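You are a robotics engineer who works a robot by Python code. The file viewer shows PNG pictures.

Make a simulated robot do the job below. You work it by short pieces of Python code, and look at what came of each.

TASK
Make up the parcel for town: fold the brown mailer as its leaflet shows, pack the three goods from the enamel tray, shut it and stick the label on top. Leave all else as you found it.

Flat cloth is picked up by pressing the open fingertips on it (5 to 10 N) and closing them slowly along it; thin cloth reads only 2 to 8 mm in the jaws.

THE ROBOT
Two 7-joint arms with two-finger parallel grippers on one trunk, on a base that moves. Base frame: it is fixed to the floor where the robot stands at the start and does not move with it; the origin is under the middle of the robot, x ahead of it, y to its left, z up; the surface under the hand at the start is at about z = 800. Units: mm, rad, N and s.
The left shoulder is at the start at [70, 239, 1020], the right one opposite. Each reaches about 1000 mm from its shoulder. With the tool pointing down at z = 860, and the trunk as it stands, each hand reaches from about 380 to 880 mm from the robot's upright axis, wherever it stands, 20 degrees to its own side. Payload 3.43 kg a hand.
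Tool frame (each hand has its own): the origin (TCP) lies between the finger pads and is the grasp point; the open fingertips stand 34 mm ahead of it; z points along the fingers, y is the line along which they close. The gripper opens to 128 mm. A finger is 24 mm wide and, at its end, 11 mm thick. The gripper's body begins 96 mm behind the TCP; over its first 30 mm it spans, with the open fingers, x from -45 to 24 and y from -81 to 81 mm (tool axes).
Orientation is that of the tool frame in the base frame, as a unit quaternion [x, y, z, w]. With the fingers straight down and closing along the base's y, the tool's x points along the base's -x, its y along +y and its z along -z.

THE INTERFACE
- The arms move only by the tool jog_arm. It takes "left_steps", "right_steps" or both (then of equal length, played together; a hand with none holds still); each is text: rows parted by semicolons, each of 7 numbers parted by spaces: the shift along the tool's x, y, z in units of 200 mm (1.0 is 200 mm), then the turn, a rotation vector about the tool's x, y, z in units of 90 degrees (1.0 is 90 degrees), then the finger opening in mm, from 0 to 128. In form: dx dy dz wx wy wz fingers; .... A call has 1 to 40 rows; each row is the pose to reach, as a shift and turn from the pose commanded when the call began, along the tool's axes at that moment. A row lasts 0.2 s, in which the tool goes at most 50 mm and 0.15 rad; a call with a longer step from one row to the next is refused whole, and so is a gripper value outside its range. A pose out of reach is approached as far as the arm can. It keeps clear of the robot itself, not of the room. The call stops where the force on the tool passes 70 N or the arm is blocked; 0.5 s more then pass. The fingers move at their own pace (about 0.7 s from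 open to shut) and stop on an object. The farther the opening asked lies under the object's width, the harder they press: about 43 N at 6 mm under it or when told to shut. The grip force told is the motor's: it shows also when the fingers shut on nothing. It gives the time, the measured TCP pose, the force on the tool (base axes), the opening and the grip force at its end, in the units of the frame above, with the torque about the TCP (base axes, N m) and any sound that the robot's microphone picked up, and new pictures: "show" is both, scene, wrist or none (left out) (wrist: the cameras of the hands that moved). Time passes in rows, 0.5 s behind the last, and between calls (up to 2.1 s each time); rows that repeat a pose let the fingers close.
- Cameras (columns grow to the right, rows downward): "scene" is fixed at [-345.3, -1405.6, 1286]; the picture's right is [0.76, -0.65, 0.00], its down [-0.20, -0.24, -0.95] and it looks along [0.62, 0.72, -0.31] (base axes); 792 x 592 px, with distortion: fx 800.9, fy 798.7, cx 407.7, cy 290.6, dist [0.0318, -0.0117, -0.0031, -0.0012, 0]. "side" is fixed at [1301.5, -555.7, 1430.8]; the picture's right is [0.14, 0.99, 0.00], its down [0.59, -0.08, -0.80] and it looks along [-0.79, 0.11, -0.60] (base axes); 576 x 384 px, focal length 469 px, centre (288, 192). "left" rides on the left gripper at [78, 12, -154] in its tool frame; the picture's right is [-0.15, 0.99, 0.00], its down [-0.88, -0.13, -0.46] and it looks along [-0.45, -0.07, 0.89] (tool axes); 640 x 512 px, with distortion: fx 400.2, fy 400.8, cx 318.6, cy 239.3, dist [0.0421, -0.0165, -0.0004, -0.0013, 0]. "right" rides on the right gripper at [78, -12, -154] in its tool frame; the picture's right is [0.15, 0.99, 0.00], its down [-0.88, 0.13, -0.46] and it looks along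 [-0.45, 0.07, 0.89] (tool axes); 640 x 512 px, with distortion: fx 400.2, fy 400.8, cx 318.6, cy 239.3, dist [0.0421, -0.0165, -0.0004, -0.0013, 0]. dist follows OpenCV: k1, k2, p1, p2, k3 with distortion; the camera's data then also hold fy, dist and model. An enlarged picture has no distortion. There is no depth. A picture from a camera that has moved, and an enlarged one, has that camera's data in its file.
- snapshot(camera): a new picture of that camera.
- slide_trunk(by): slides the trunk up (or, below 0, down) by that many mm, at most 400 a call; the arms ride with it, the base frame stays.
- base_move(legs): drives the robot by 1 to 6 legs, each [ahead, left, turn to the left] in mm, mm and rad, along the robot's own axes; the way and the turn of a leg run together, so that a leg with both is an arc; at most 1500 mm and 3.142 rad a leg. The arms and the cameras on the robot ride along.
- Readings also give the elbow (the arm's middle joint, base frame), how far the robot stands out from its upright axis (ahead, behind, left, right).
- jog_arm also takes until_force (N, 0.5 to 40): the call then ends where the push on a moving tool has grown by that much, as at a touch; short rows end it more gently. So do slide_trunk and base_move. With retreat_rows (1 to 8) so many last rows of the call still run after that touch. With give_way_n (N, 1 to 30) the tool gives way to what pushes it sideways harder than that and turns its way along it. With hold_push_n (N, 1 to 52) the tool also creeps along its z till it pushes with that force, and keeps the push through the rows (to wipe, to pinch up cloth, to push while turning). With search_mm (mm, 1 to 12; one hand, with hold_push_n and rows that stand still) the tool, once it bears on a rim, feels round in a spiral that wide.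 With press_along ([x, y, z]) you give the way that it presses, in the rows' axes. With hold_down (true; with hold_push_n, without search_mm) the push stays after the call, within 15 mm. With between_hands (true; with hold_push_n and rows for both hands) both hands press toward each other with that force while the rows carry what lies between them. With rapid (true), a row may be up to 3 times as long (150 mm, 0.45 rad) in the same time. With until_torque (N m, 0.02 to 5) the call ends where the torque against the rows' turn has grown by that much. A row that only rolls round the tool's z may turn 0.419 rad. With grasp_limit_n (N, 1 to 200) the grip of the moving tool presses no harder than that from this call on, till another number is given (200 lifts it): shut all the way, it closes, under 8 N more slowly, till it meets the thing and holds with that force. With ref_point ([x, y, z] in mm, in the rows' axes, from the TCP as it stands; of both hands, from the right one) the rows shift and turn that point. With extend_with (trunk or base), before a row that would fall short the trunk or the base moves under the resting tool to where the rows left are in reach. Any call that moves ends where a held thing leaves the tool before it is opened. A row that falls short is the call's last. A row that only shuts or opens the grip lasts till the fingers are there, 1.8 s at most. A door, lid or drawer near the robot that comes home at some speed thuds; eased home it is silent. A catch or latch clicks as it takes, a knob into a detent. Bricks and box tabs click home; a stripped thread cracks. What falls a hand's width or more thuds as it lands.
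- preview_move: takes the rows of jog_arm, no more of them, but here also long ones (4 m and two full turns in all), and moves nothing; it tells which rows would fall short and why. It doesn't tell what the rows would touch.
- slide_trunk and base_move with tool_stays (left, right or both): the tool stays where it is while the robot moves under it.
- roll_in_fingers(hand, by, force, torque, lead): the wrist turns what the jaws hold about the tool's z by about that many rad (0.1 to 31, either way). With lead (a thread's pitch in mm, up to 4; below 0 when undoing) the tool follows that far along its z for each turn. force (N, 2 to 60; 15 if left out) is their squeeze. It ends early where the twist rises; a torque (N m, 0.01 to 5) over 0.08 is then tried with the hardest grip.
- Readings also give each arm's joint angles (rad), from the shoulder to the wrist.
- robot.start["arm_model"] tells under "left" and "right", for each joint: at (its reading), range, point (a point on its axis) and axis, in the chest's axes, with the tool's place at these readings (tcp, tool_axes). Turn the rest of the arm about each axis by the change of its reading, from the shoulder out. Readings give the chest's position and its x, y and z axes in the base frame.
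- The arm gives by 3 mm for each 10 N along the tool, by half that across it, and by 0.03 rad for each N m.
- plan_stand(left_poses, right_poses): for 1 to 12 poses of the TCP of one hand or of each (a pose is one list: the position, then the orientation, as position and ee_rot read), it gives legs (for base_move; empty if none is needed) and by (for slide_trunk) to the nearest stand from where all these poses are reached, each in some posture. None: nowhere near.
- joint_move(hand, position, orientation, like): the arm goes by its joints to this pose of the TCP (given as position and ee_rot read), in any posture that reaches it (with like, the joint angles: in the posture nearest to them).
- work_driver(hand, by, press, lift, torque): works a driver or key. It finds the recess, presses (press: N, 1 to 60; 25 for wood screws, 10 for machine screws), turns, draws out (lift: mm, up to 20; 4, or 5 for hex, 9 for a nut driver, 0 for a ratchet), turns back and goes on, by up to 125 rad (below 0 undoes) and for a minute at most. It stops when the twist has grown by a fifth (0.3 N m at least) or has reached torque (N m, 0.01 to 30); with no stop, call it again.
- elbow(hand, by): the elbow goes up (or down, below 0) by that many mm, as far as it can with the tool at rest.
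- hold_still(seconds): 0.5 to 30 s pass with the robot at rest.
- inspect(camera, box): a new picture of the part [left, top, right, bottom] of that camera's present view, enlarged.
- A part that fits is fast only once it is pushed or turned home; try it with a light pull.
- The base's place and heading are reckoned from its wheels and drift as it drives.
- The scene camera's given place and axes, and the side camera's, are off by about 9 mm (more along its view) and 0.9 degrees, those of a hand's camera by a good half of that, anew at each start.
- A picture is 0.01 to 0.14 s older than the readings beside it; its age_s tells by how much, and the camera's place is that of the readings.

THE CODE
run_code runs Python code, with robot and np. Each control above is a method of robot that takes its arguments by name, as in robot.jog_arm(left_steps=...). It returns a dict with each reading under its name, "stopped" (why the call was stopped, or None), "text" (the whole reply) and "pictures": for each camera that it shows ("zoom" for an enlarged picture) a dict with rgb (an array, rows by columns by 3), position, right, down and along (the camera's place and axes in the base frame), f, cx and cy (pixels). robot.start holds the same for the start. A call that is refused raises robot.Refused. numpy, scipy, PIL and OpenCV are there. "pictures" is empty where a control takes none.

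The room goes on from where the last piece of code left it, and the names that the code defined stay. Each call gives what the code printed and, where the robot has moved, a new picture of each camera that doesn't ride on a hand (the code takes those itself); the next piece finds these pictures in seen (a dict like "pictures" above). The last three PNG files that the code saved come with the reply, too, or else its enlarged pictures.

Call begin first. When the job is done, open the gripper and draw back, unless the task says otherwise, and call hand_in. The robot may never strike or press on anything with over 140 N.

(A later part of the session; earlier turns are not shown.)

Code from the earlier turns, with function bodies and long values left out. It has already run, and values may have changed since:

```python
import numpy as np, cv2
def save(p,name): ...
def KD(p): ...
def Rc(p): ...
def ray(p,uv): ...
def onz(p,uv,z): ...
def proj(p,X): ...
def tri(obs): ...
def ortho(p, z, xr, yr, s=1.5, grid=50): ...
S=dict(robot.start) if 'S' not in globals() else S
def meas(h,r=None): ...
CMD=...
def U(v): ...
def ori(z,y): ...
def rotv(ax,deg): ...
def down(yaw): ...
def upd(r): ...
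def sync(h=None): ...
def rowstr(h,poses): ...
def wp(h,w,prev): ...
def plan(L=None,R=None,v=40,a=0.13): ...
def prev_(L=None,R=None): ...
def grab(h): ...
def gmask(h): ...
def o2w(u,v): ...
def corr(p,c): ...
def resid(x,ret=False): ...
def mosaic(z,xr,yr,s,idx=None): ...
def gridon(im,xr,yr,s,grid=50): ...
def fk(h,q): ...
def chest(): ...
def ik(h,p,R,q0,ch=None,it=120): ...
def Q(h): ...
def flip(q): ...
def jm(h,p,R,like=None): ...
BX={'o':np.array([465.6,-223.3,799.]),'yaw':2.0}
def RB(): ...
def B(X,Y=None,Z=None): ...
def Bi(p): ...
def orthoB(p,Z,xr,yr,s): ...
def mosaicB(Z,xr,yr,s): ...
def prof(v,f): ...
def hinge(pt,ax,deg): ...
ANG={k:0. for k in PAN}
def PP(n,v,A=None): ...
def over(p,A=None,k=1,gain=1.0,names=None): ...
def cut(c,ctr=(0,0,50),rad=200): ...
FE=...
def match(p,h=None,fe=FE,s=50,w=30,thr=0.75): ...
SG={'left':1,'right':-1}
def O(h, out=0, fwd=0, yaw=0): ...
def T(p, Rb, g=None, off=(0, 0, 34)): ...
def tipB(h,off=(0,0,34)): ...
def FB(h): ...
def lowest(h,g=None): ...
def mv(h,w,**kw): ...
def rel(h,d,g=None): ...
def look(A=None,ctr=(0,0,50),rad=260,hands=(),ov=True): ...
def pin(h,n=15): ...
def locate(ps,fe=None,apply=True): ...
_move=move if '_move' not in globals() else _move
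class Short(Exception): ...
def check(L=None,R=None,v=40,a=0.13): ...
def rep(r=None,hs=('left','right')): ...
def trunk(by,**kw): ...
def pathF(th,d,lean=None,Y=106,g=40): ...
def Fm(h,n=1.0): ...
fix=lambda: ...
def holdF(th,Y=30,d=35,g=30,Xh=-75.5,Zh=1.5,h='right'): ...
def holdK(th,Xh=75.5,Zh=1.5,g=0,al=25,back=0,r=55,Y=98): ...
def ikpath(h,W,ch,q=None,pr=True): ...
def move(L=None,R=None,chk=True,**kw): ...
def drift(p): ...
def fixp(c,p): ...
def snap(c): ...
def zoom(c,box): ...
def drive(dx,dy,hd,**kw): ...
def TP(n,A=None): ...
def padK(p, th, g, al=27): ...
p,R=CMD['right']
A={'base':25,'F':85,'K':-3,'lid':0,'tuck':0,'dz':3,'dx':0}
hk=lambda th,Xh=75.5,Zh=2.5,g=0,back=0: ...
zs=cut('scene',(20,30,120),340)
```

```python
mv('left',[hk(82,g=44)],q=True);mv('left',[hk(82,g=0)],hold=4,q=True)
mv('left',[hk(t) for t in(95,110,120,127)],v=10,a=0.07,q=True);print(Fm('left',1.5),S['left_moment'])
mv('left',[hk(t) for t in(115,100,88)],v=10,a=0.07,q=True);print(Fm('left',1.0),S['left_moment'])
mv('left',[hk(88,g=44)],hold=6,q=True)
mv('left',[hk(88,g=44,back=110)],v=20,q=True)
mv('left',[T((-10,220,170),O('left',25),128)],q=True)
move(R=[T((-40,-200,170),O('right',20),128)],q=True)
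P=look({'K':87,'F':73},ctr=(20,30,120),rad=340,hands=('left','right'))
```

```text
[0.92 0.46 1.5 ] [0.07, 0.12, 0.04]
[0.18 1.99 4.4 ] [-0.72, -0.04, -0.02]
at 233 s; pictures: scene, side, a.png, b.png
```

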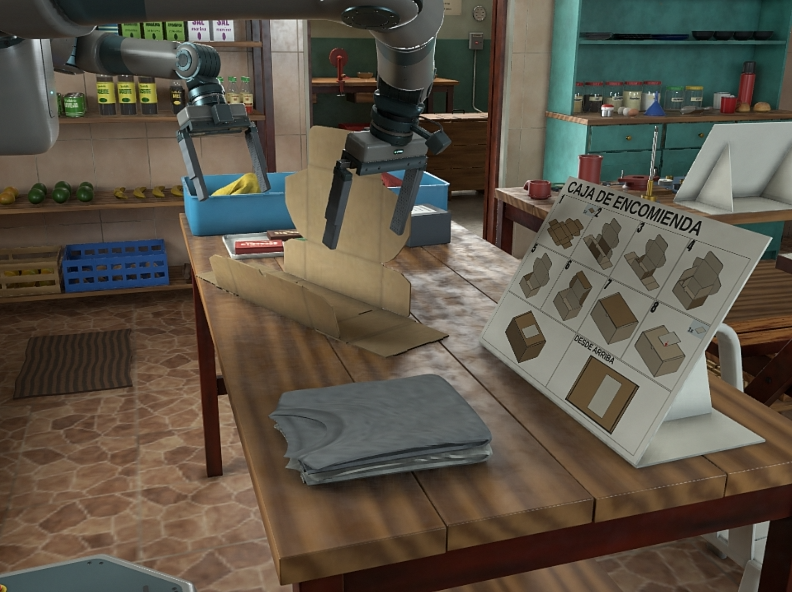

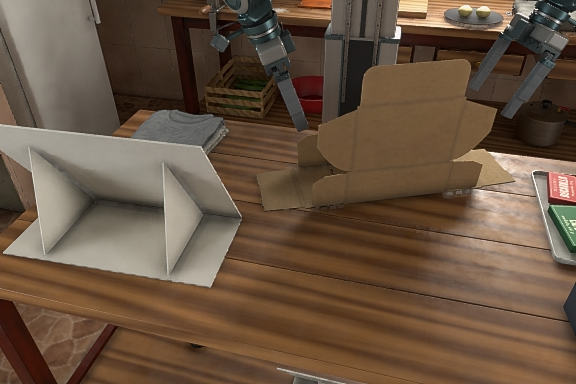

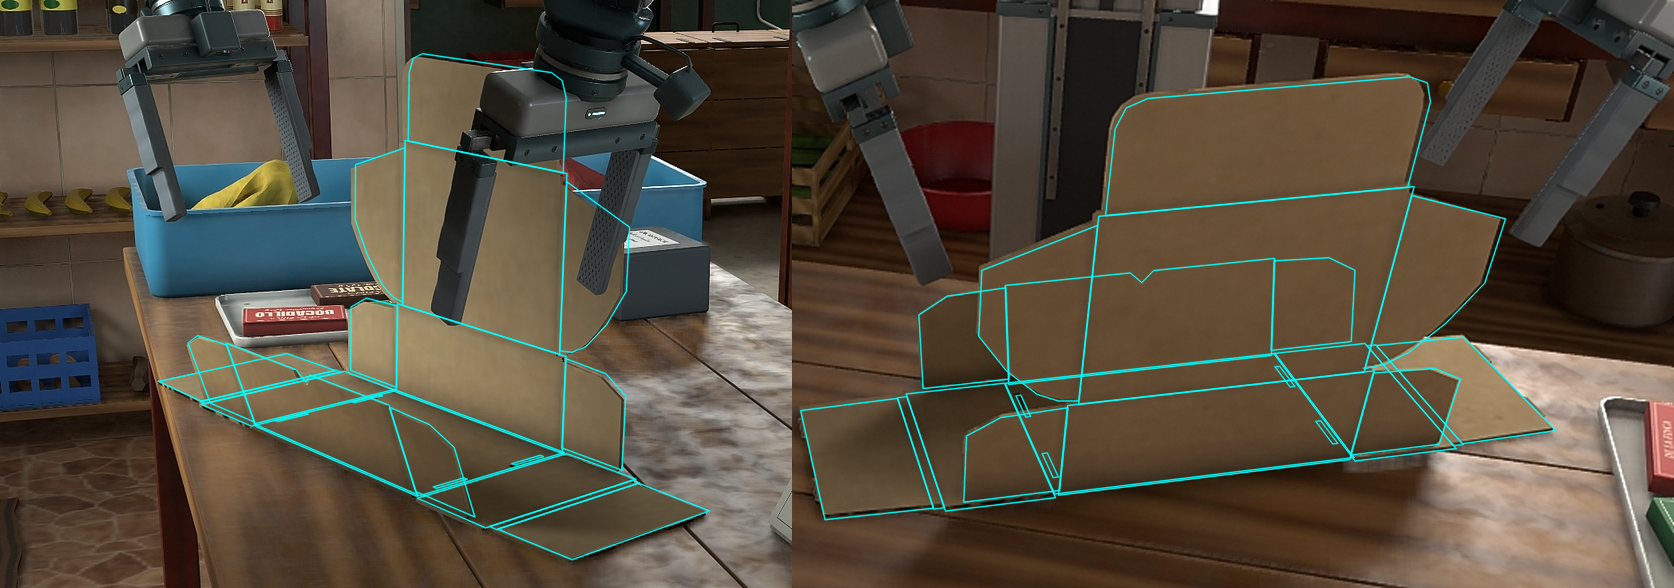

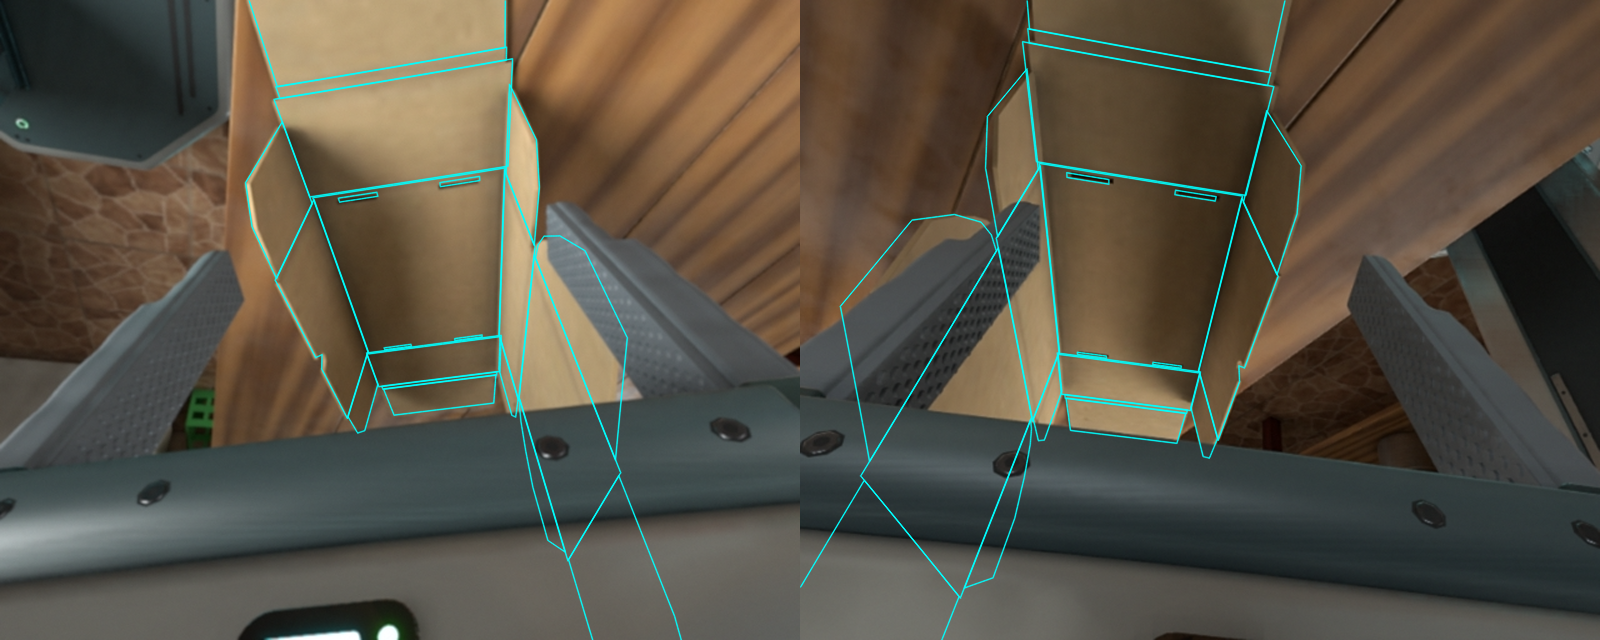

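```python
ANG.update(K=88,F=73,lid=1)
FES=FE[:4]+[(71,289),(71,-289),(-71,289),(-71,-289)]
locate([('left',P['left']),('right',P['right'])],FE[:4])
def hf(th,g=0,back=0,al=27,r=54.5,Y=100,Zh=2.0):
    t=np.radians(th);Rb=O('left',90-al,th-90)
    return T(np.array([-75.5-r*np.cos(t),Y,Zh+r*np.sin(t)])-back*Rb[:,2],Rb,g)
check(L=[hf(73,40,120),hf(73,40),hf(122),hf(88,40,110)])
mv('left',[hf(73,40,130)],q=True);mv('left',[hf(73,40,0)],v=20,q=True);mv('left',[hf(73)],hold=4,q=True)
mv('left',[hf(t) for t in(85,100,112,122)],v=10,a=0.07,q=True);print(Fm('left',1.5),S['left_moment'])
mv('left',[hf(t) for t in(110,98,87)],v=10,a=0.07,q=True);print(Fm('left',1.0),S['left_moment'])
mv('left',[hf(87,44)],hold=6,q=True)
P=look({'F':87},ctr=(0,30,60),rad=260,hands=('left','right'))
```

```text
locate 8 [-2.5  -2.32 -0.28] res 0.41
Traceback (most recent call last):
  File "code39", line 9, in <module>
    mv('left',[hf(73,40,130)],q=True);mv('left',[hf(73,40,0)],v=20,q=True);mv('left',[hf(73)],hold=4,q=True)
    ~~^^^^^^^^^^^^^^^^^^^^^^^^^^^^^^^
Short: left hand would fall short: row 5, 6 (row 5: the arm can't take that pose from this posture; short by 19.0 mm and 0.105 rad; another posture of the arm reaches the last pose; with extend_with the robot looks for a place from which the rows are in reach)
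at 233 s; pictures: scene, side
```

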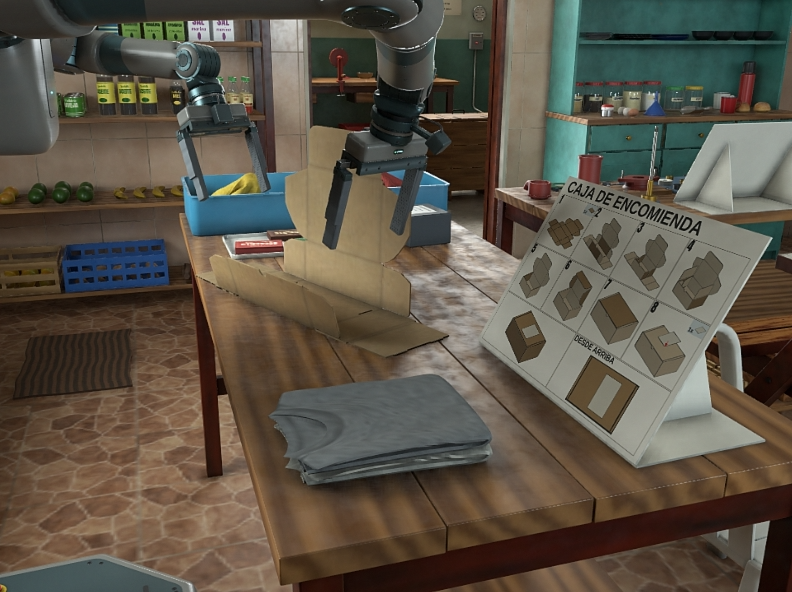

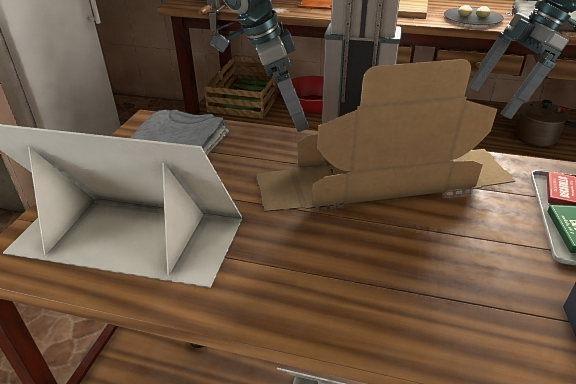

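```python
print(Q('left'),S['left_elbow'])
def ok(L=None,R=None):
    try: check(L,R);return 'ok'
    except Short as e: return str(e)[:230]
for al in(27,35,45,60):
    print(al,ok([hf(73,40,70,al)]),'|',ok([hf(73,40,70,al),hf(73,40,0,al),hf(73,0),hf(122),hf(87),hf(87,40,70,al)]))
ikpath('left',[hf(73,40,70,45),hf(73),hf(90),hf(122)],chest())
```

```text
[ 0.45  1.37 -0.68  2.33  1.43 -1.12 -0.35] [263.5, 418.8, 1237.9]
27 ok | ok
35 ok | ok
45 ok | ok
60 left hand would fall short: row 2, 3, 4 (row 2: joint 4 at its end (1 is at the shoulder); short by 8.0 mm and 0.017 rad; the last pose is in reach with the trunk moved by 100.0 mm; with extend_with the robot looks for a place fro | left hand would fall short: row 2, 3, 4, 5, 6 (row 2: joint 4 at its end (1 is at the shoulder); short by 8.0 mm and 0.017 rad; another posture of the arm reaches the last pose; with extend_with the robot looks for a place from wh
left [(0.0, 0.01, 2.5), (0.0, 0.35, 2.16), (0.0, 0.43, 2.08), (0.0, 0.68, 1.8)] [ 0.97  1.11 -1.89  1.8  -0.07  0.53  1.4 ] [ 351.58  340.69 1188.25]
at 233 s; pictures: scene, side
```

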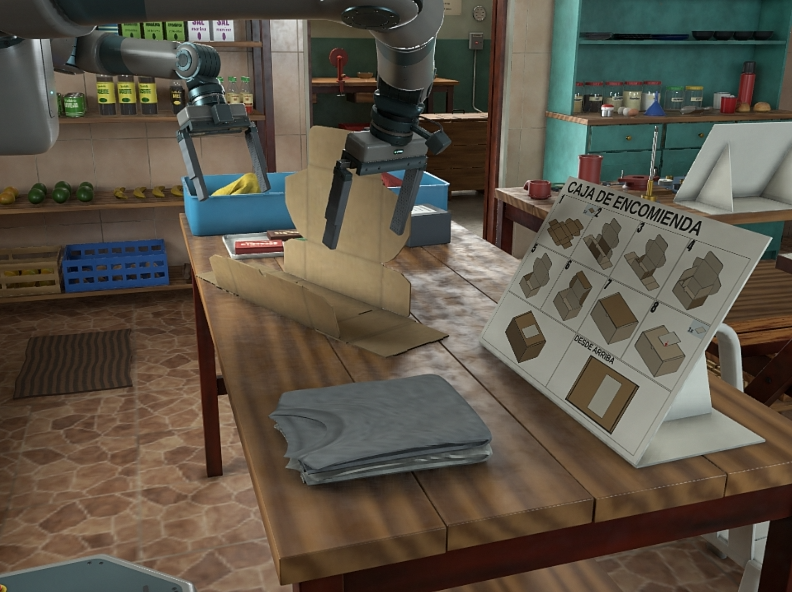

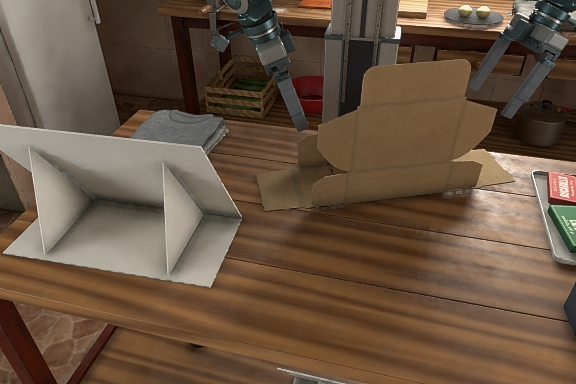

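```python
mv('left',[hf(73,40,85,35)],q=True);mv('left',[hf(73,40,0,30)],v=20,q=True);mv('left',[hf(73,al=30)],hold=4,q=True);print(Q('left'))
mv('left',[hf(t,al=30) for t in(85,100,112,122)],v=10,a=0.07,q=True);print(Fm('left',1.5),S['left_moment'])
mv('left',[hf(t,al=30) for t in(110,98,87)],v=10,a=0.07,q=True);print(Fm('left',1.0),S['left_moment'])
mv('left',[hf(87,44,al=30)],hold=6,q=True);print(Q('left'))
P=look({'F':87},ctr=(0,30,60),rad=260,hands=('left','right'))
```

```text
[ 0.09  1.19 -1.03  2.21  0.31 -0.12  0.01]
[0.23 0.89 2.7 ] [0.18, -0.12, -0.01]
[ 0.73 -2.03  2.7 ] [0.04, 0.0, 0.03]
[ 0.68  1.24 -1.63  2.15  0.41  0.01  0.27]
at 249 s; pictures: scene, side, a.png, b.png
```

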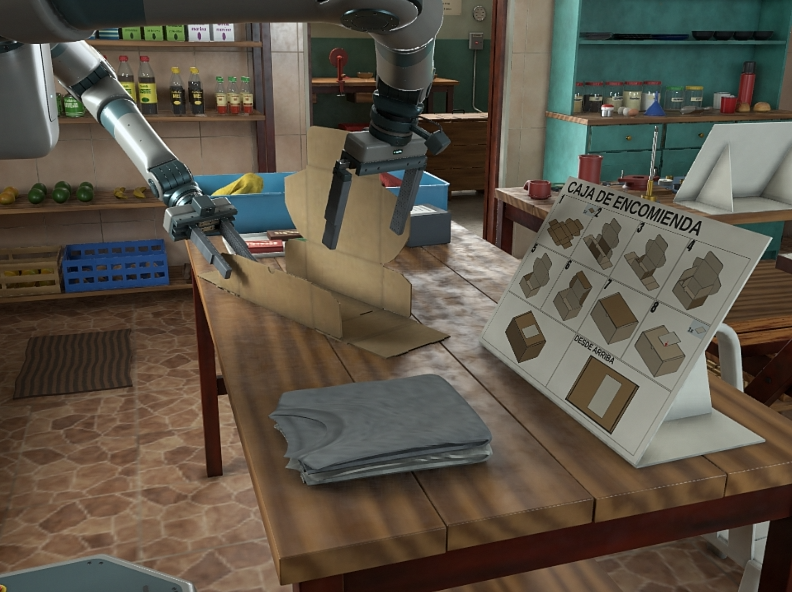

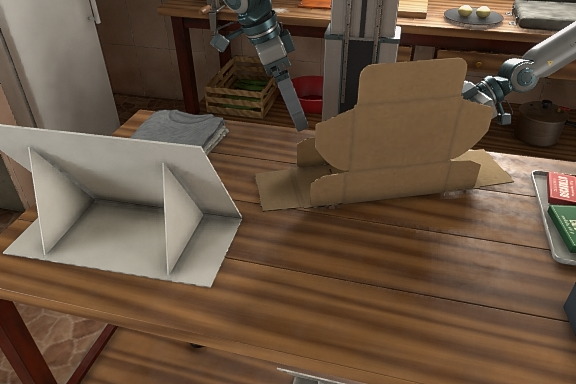

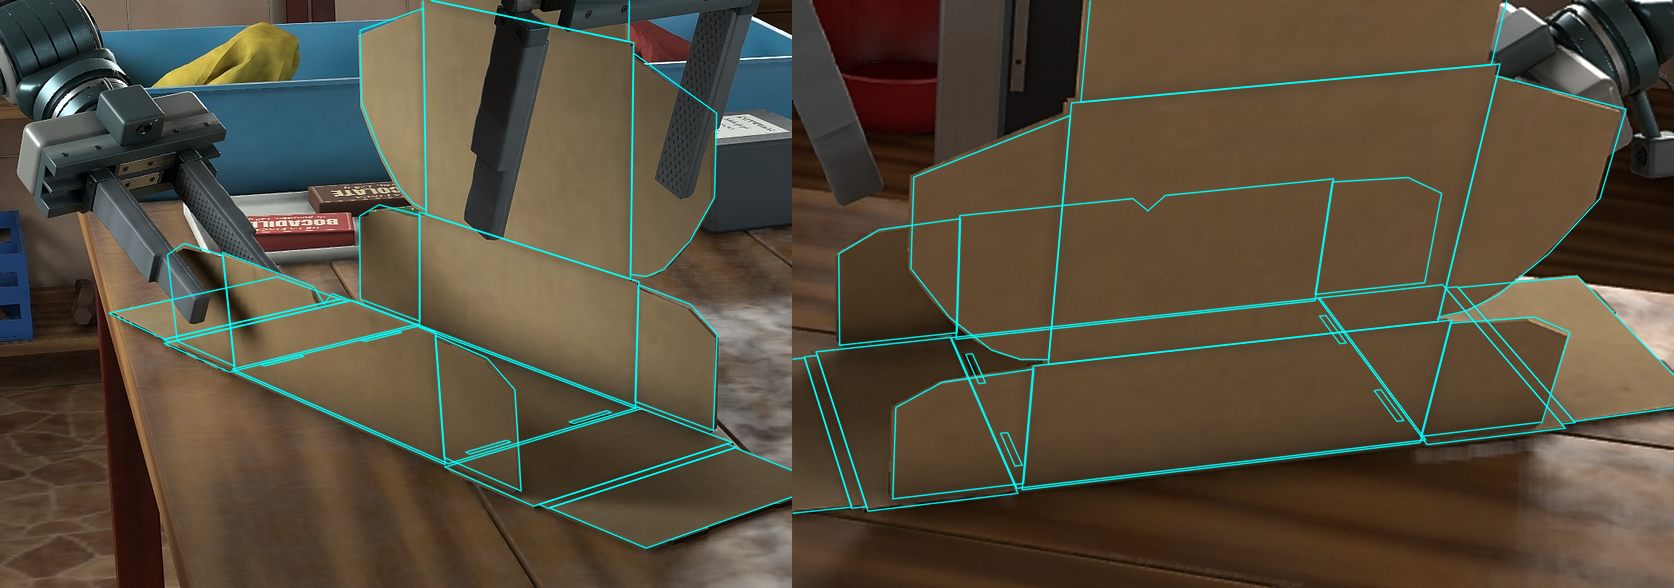

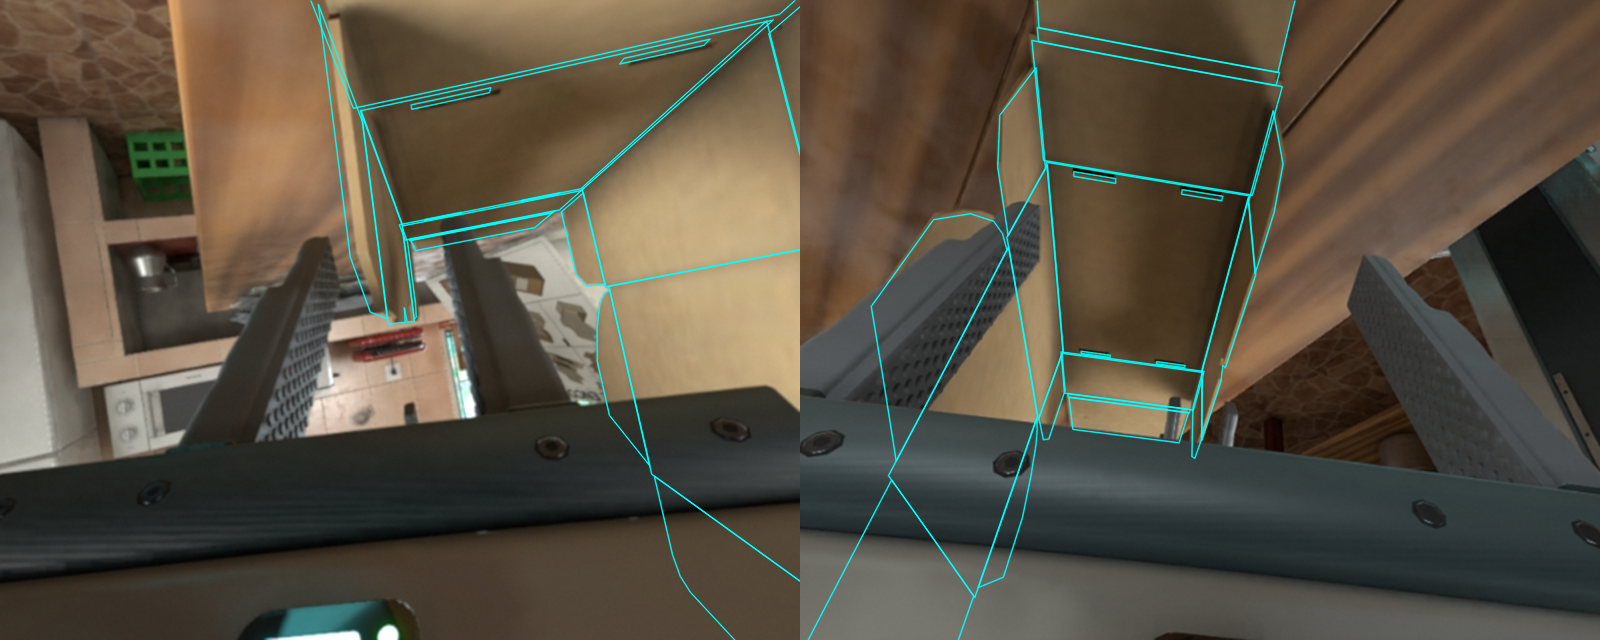

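```python
ANG.update(F=88.5)
mv('left',[hf(87,44,110,30)],v=20,q=True)
def earp(h,t,ps,r=55,ex=0,Z=38,out=62):
    s=SG[h];a=np.radians(ps);e=np.array([-t*np.sin(a),s*np.cos(a),0]);n=np.array([t*np.cos(a),s*np.sin(a),0])
    return T(np.array([t*77,s*114.5,Z])+r*e+(1.5+ex+11*abs(np.cos(a))+5.5*np.sin(a))*n,O(h,out),0)
def setpin(h,p,Rb,g,n=25):
    mv(h,[T((p[0],p[1],100),Rb,g)],q=True);mv(h,[T((p[0],p[1],16),Rb,g)],v=25,q=True)
    r=_move(**{h[0].upper():[rel(h,(0,0,-16))]},v=3,until_force=4,q=True);pin(h,n)
print(ok([earp('left',-1,0,120,7,100),earp('left',-1,0,55,7)]+[earp('left',-1,a) for a in range(0,125,15)]))
print(ok([earp('left',1,0,150,7,60),earp('left',1,0,55,7)]+[earp('left',1,a) for a in range(0,125,15)]))
mv('right',[T((-20,-100,150),O('right',20),30)],q=True)
setpin('right',(-12,0),O('right',20,-3),30)
locate([('right',snap('right'))],FE[:4])
P=look(ctr=(0,30,60),rad=260,hands=('left','right'))
```

```text
ok
ok
R tip [-11.07   0.53   8.5 ] cmd-m [-0.06 -0.04 -0.15] F [0.41 0.39 0.6 ] gap 29.7 gf 0.1
    ['stopped in row 6 (right hand): the force on the tool changed by as much as was asked; the commanded pose now l']
pin right [-37.63  -9.07   2.72] [-2.9 -8.2 24. ] None
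locate 1 [ 0.53 -1.17 -0.24] res 0.0
at 258 s; pictures: scene, side, a.png, b.png
```

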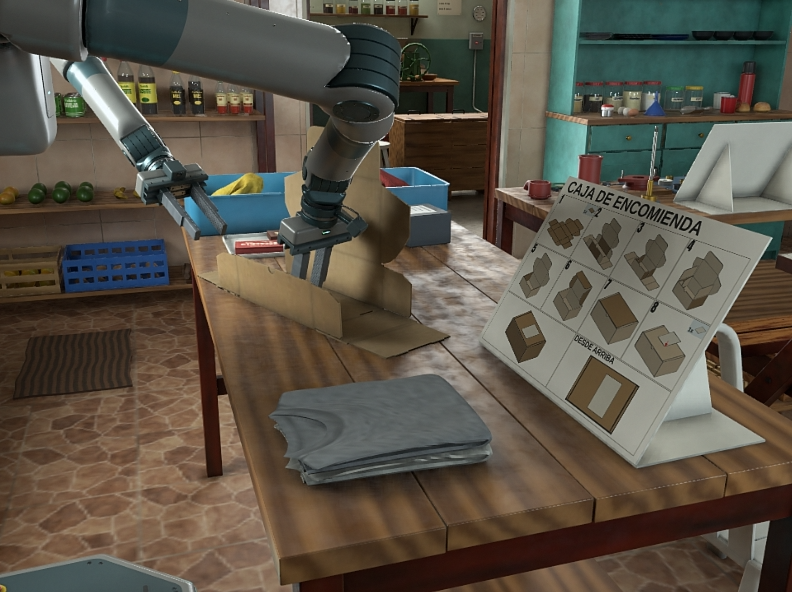

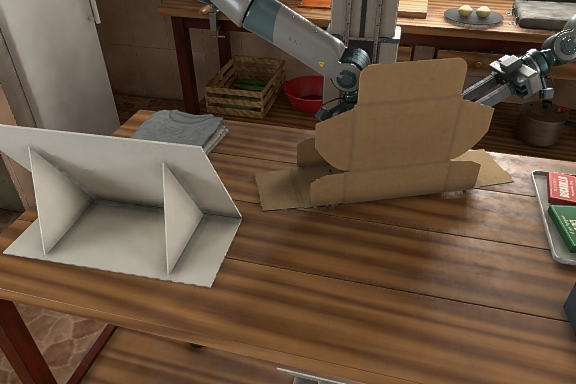

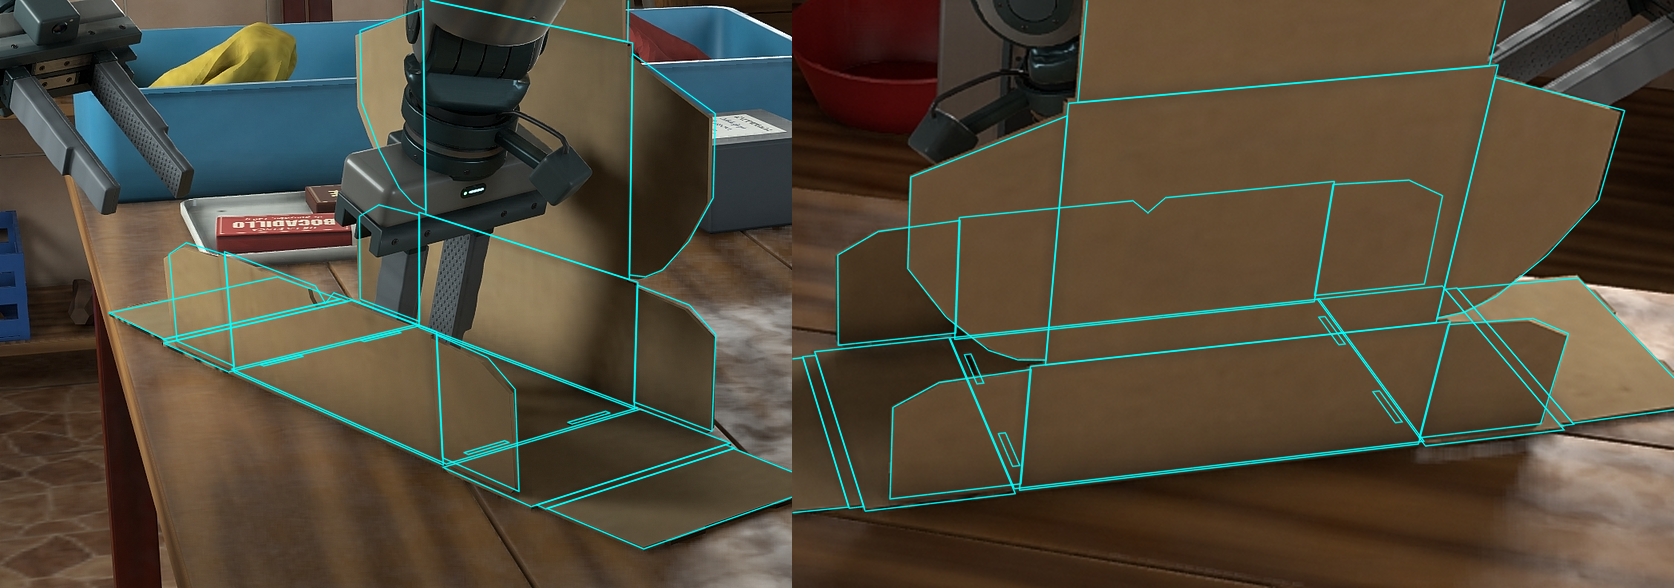

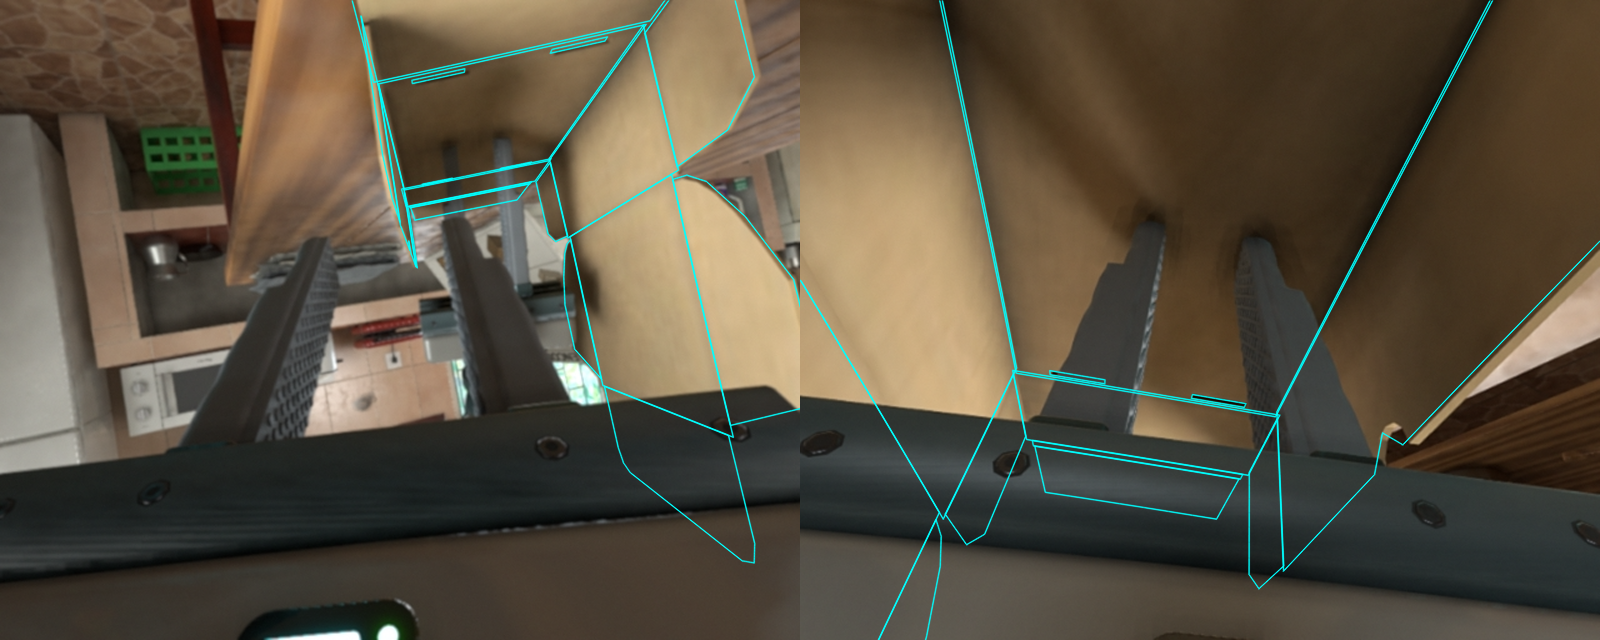

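```python
mv('left',[earp('left',-1,0,110,9,90)],q=True);mv('left',[earp('left',-1,0,55,8)],v=20,q=True)
mv('left',[earp('left',-1,a) for a in(0,15,30,45)],v=8,q=True);print(Fm('left',.5));z1=cut('scene',(-50,100,50),130)
mv('left',[earp('left',-1,a) for a in(60,75,90,100,110,122)],v=8,q=True);print(Fm('left',1.5),FB('right'));z2=snap('right')
mv('left',[earp('left',-1,a) for a in(105,90)]+[T((-15,190,70),O('left',62),0)],v=12,q=True)
save(np.hstack([over(z1,{'eFL':45})[:512],over(z2,{'eFL':122})]),'c.png')
P=look({'eFL':88},ctr=(0,60,60),rad=200,hands=('left','right'))
```

```text
[-6.1 12.7  2.1]
[ 0.25  1.59 -0.1 ] [ 4.64 -8.15 24.4 ]
at 270 s; pictures: scene, side, c.png, a.png, b.png
```

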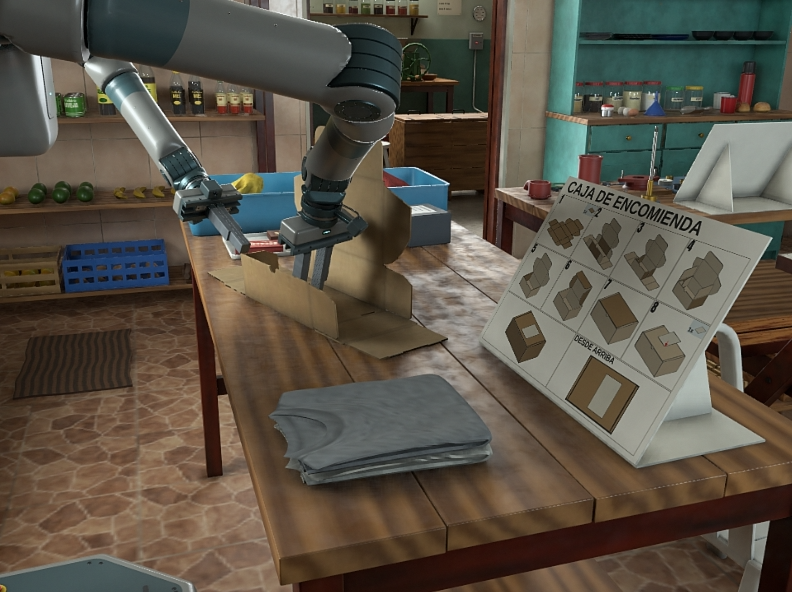

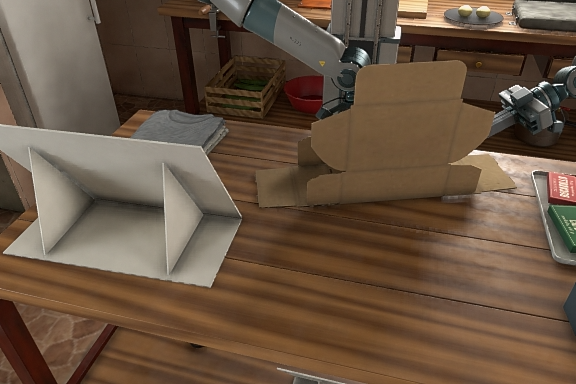

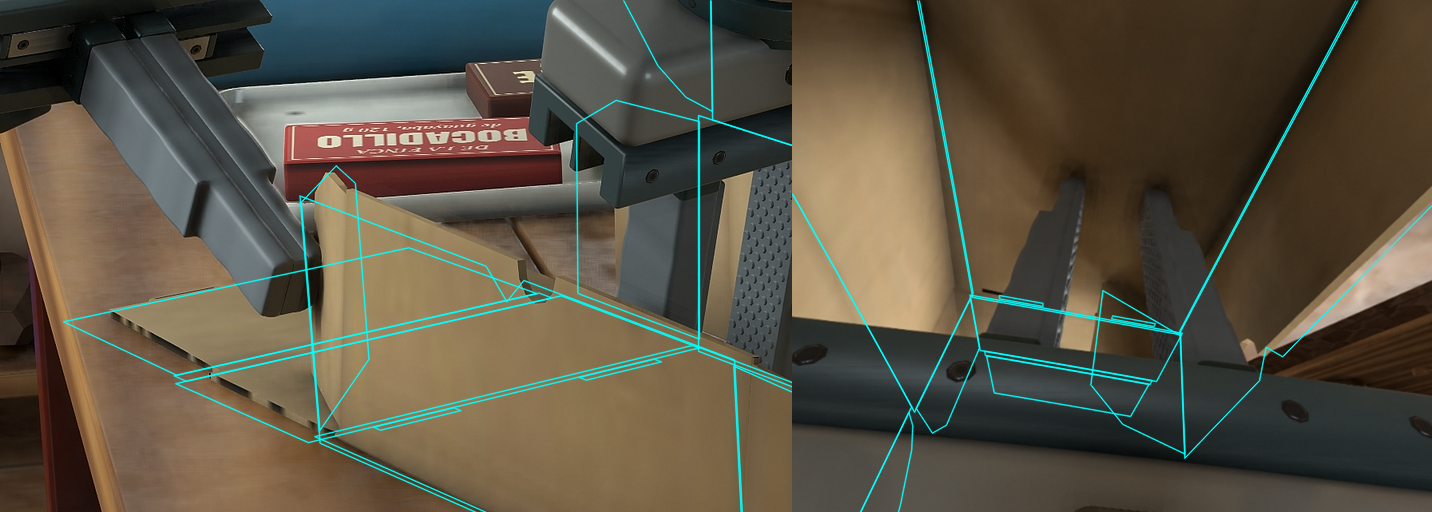

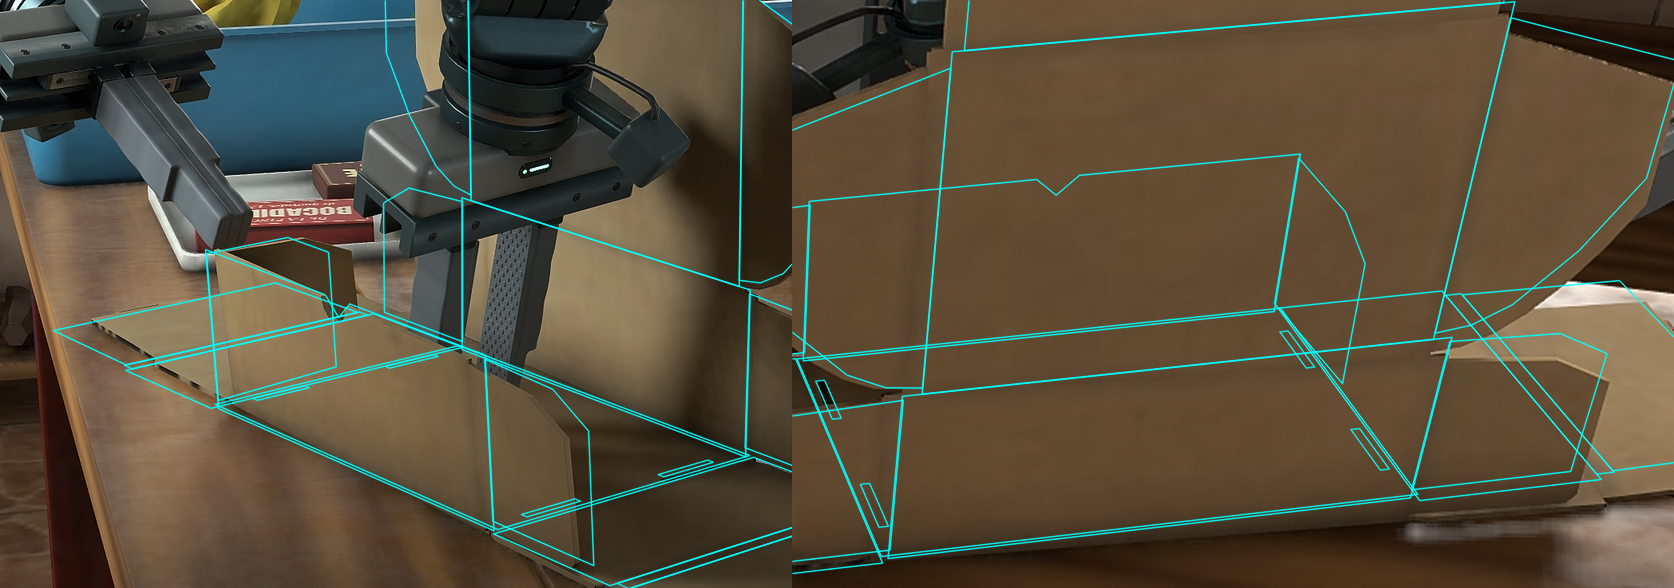

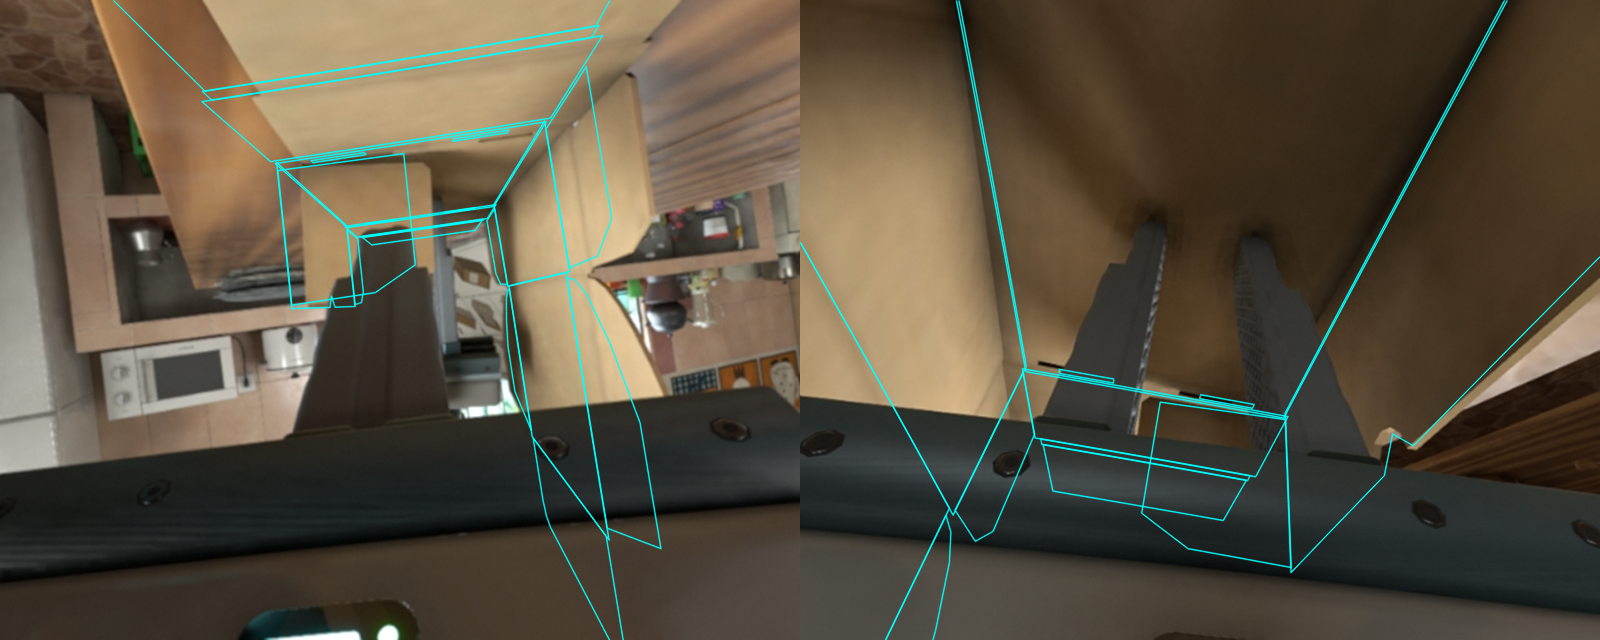

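```python
ANG['eFL']=88
FES=FE[:4]+[(76,201),(-76,201),(76,-201),(-76,-201),(71,289),(71,-289),(-71,289),(-71,-289)]
mv('left',[T((-20,200,150),O('left',12),128)],q=True)
pl=snap('left')
BX['yaw']-=4;print(match(pl,'left',FES))
locate([('left',pl),(None,cut('scene',(0,-100,0),300))],FES);locate([('left',pl),(None,cut('scene',(0,-100,0),300))],FES);print(BX)
P=look(ctr=(0,60,60),rad=260,hands=('left','right'))
```

```text
[((40, 112), (47.5, 110.5), 0.9235097765922546), ((-40, 112), (-32.0, 110.5), 0.8879032731056213), ((76, 201), (82.0, 200.0), 0.9721448421478271), ((-76, 201), (-69.5, 199.0), 0.8884384632110596)]
locate 7 [ 5.87 -1.62 -0.08] res 1.03
locate 8 [ 1.89 -0.02  0.46] res 0.77
{'o': array([ 443.94, -227.8 ,  799.6 ]), 'yaw': np.float64(-1.7952818961531605)}
at 275 s; pictures: scene, side, a.png, b.png
```

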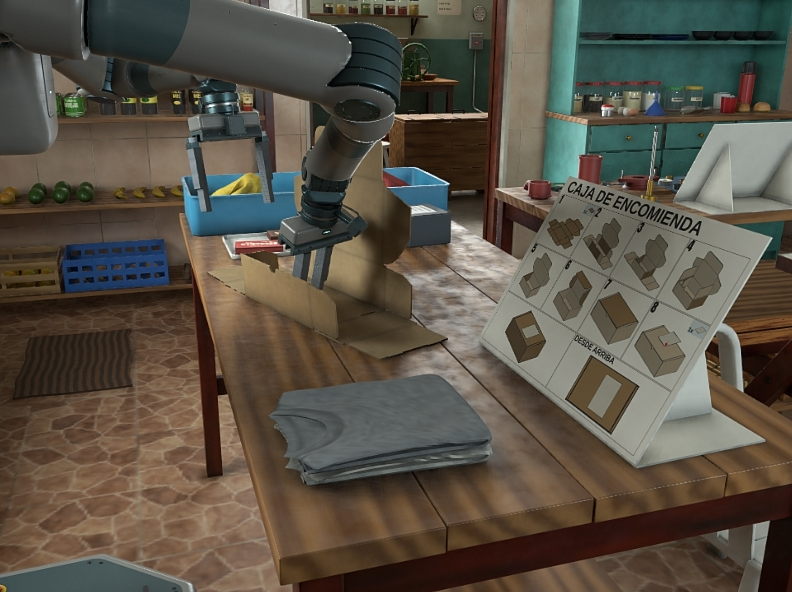

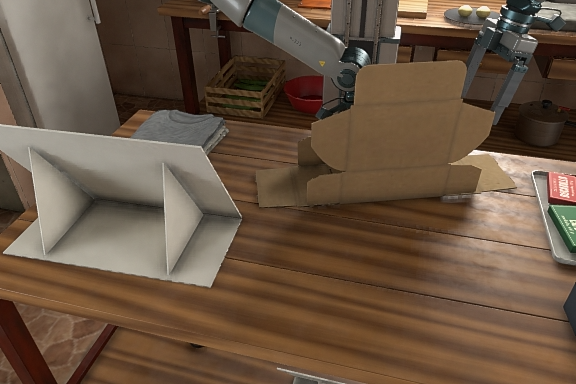

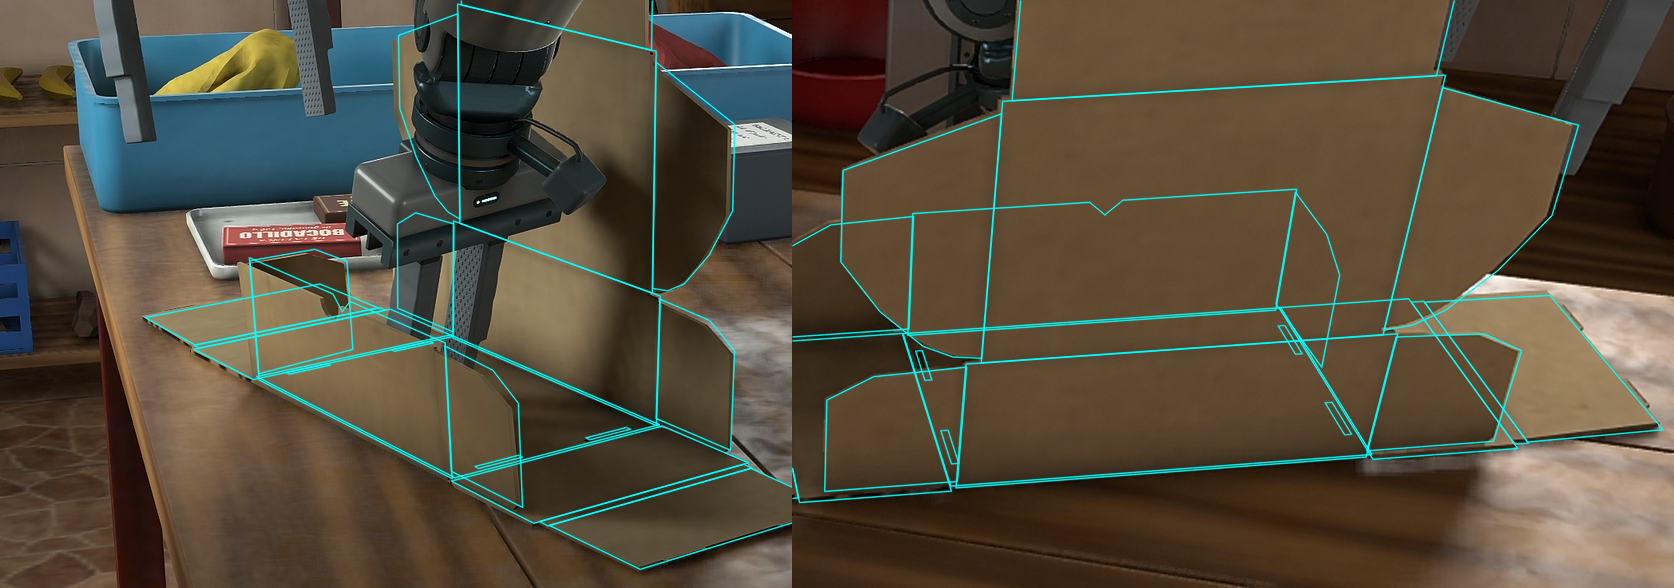

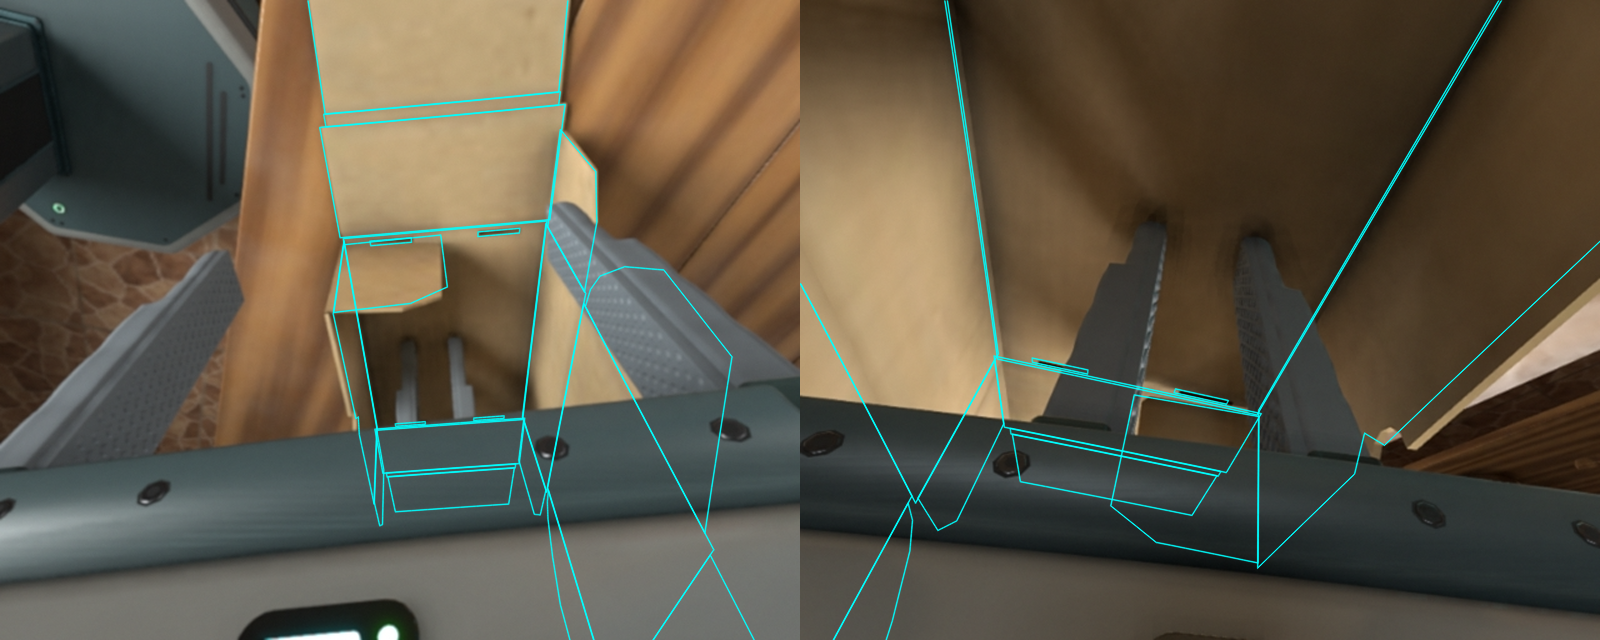

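```python
ANG.update(F=86.5,eFL=89)
def earp(h,t,ps,r=55,ex=0,Z=19,out=58,yw=15):
    s=SG[h];a=np.radians(ps);e=np.array([-t*np.sin(a),s*np.cos(a),0]);n=np.array([t*np.cos(a),s*np.sin(a),0])
    Rb=rotv([0,0,1],s*t*yw*np.clip((ps-45)/77,0,1))@O(h,out)
    sup=12*abs(Rb[:,0]@n)+11*abs(Rb[:,1]@n)
    return T(np.array([t*76.3,s*114.5,Z])+r*e+(1.5+ex+sup)*n,Rb,0)
W0=[T((40,260,150),O('left',40),0),earp('left',1,0,120,10,60)]
print(ok(W0+[earp('left',1,0,55,7)]+[earp('left',1,a) for a in range(0,125,15)]))
mv('left',W0,q=True);mv('left',[earp('left',1,0,55,7)],v=15,q=True)
r=mv('left',[earp('left',1,a) for a in(0,15,30,45)],v=6,until_force=5,q=True);print(Fm('left',.5))
if not r['stopped']:
    r=mv('left',[earp('left',1,a) for a in(60,75,90,100,110,121)],v=6,until_force=5,q=True);print(Fm('left',1.0),FB('right'))
if not r['stopped']:
    mv('left',[earp('left',1,a) for a in(105,90)]+[T((10,190,60),O('left',58),0)],v=12,q=True)
    mv('left',[T((-20,200,150),O('left',12),128)],q=True)
P=look({'eKL':88},ctr=(0,60,60),rad=200,hands=('left','right'))
```

```text
ok
L tip [ 58.09 169.37  19.59] cmd-m [-0.06 -0.39 -0.24] F [0.36 1.31 0.8 ] gap 0.2 gf 30.8
    ['stopped in row 11 (left hand): the force on the tool changed by as much as was asked; the commanded pose now l']
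[-0.04  1.2  -0.1 ]
at 282 s; pictures: scene, side, a.png, b.png
```

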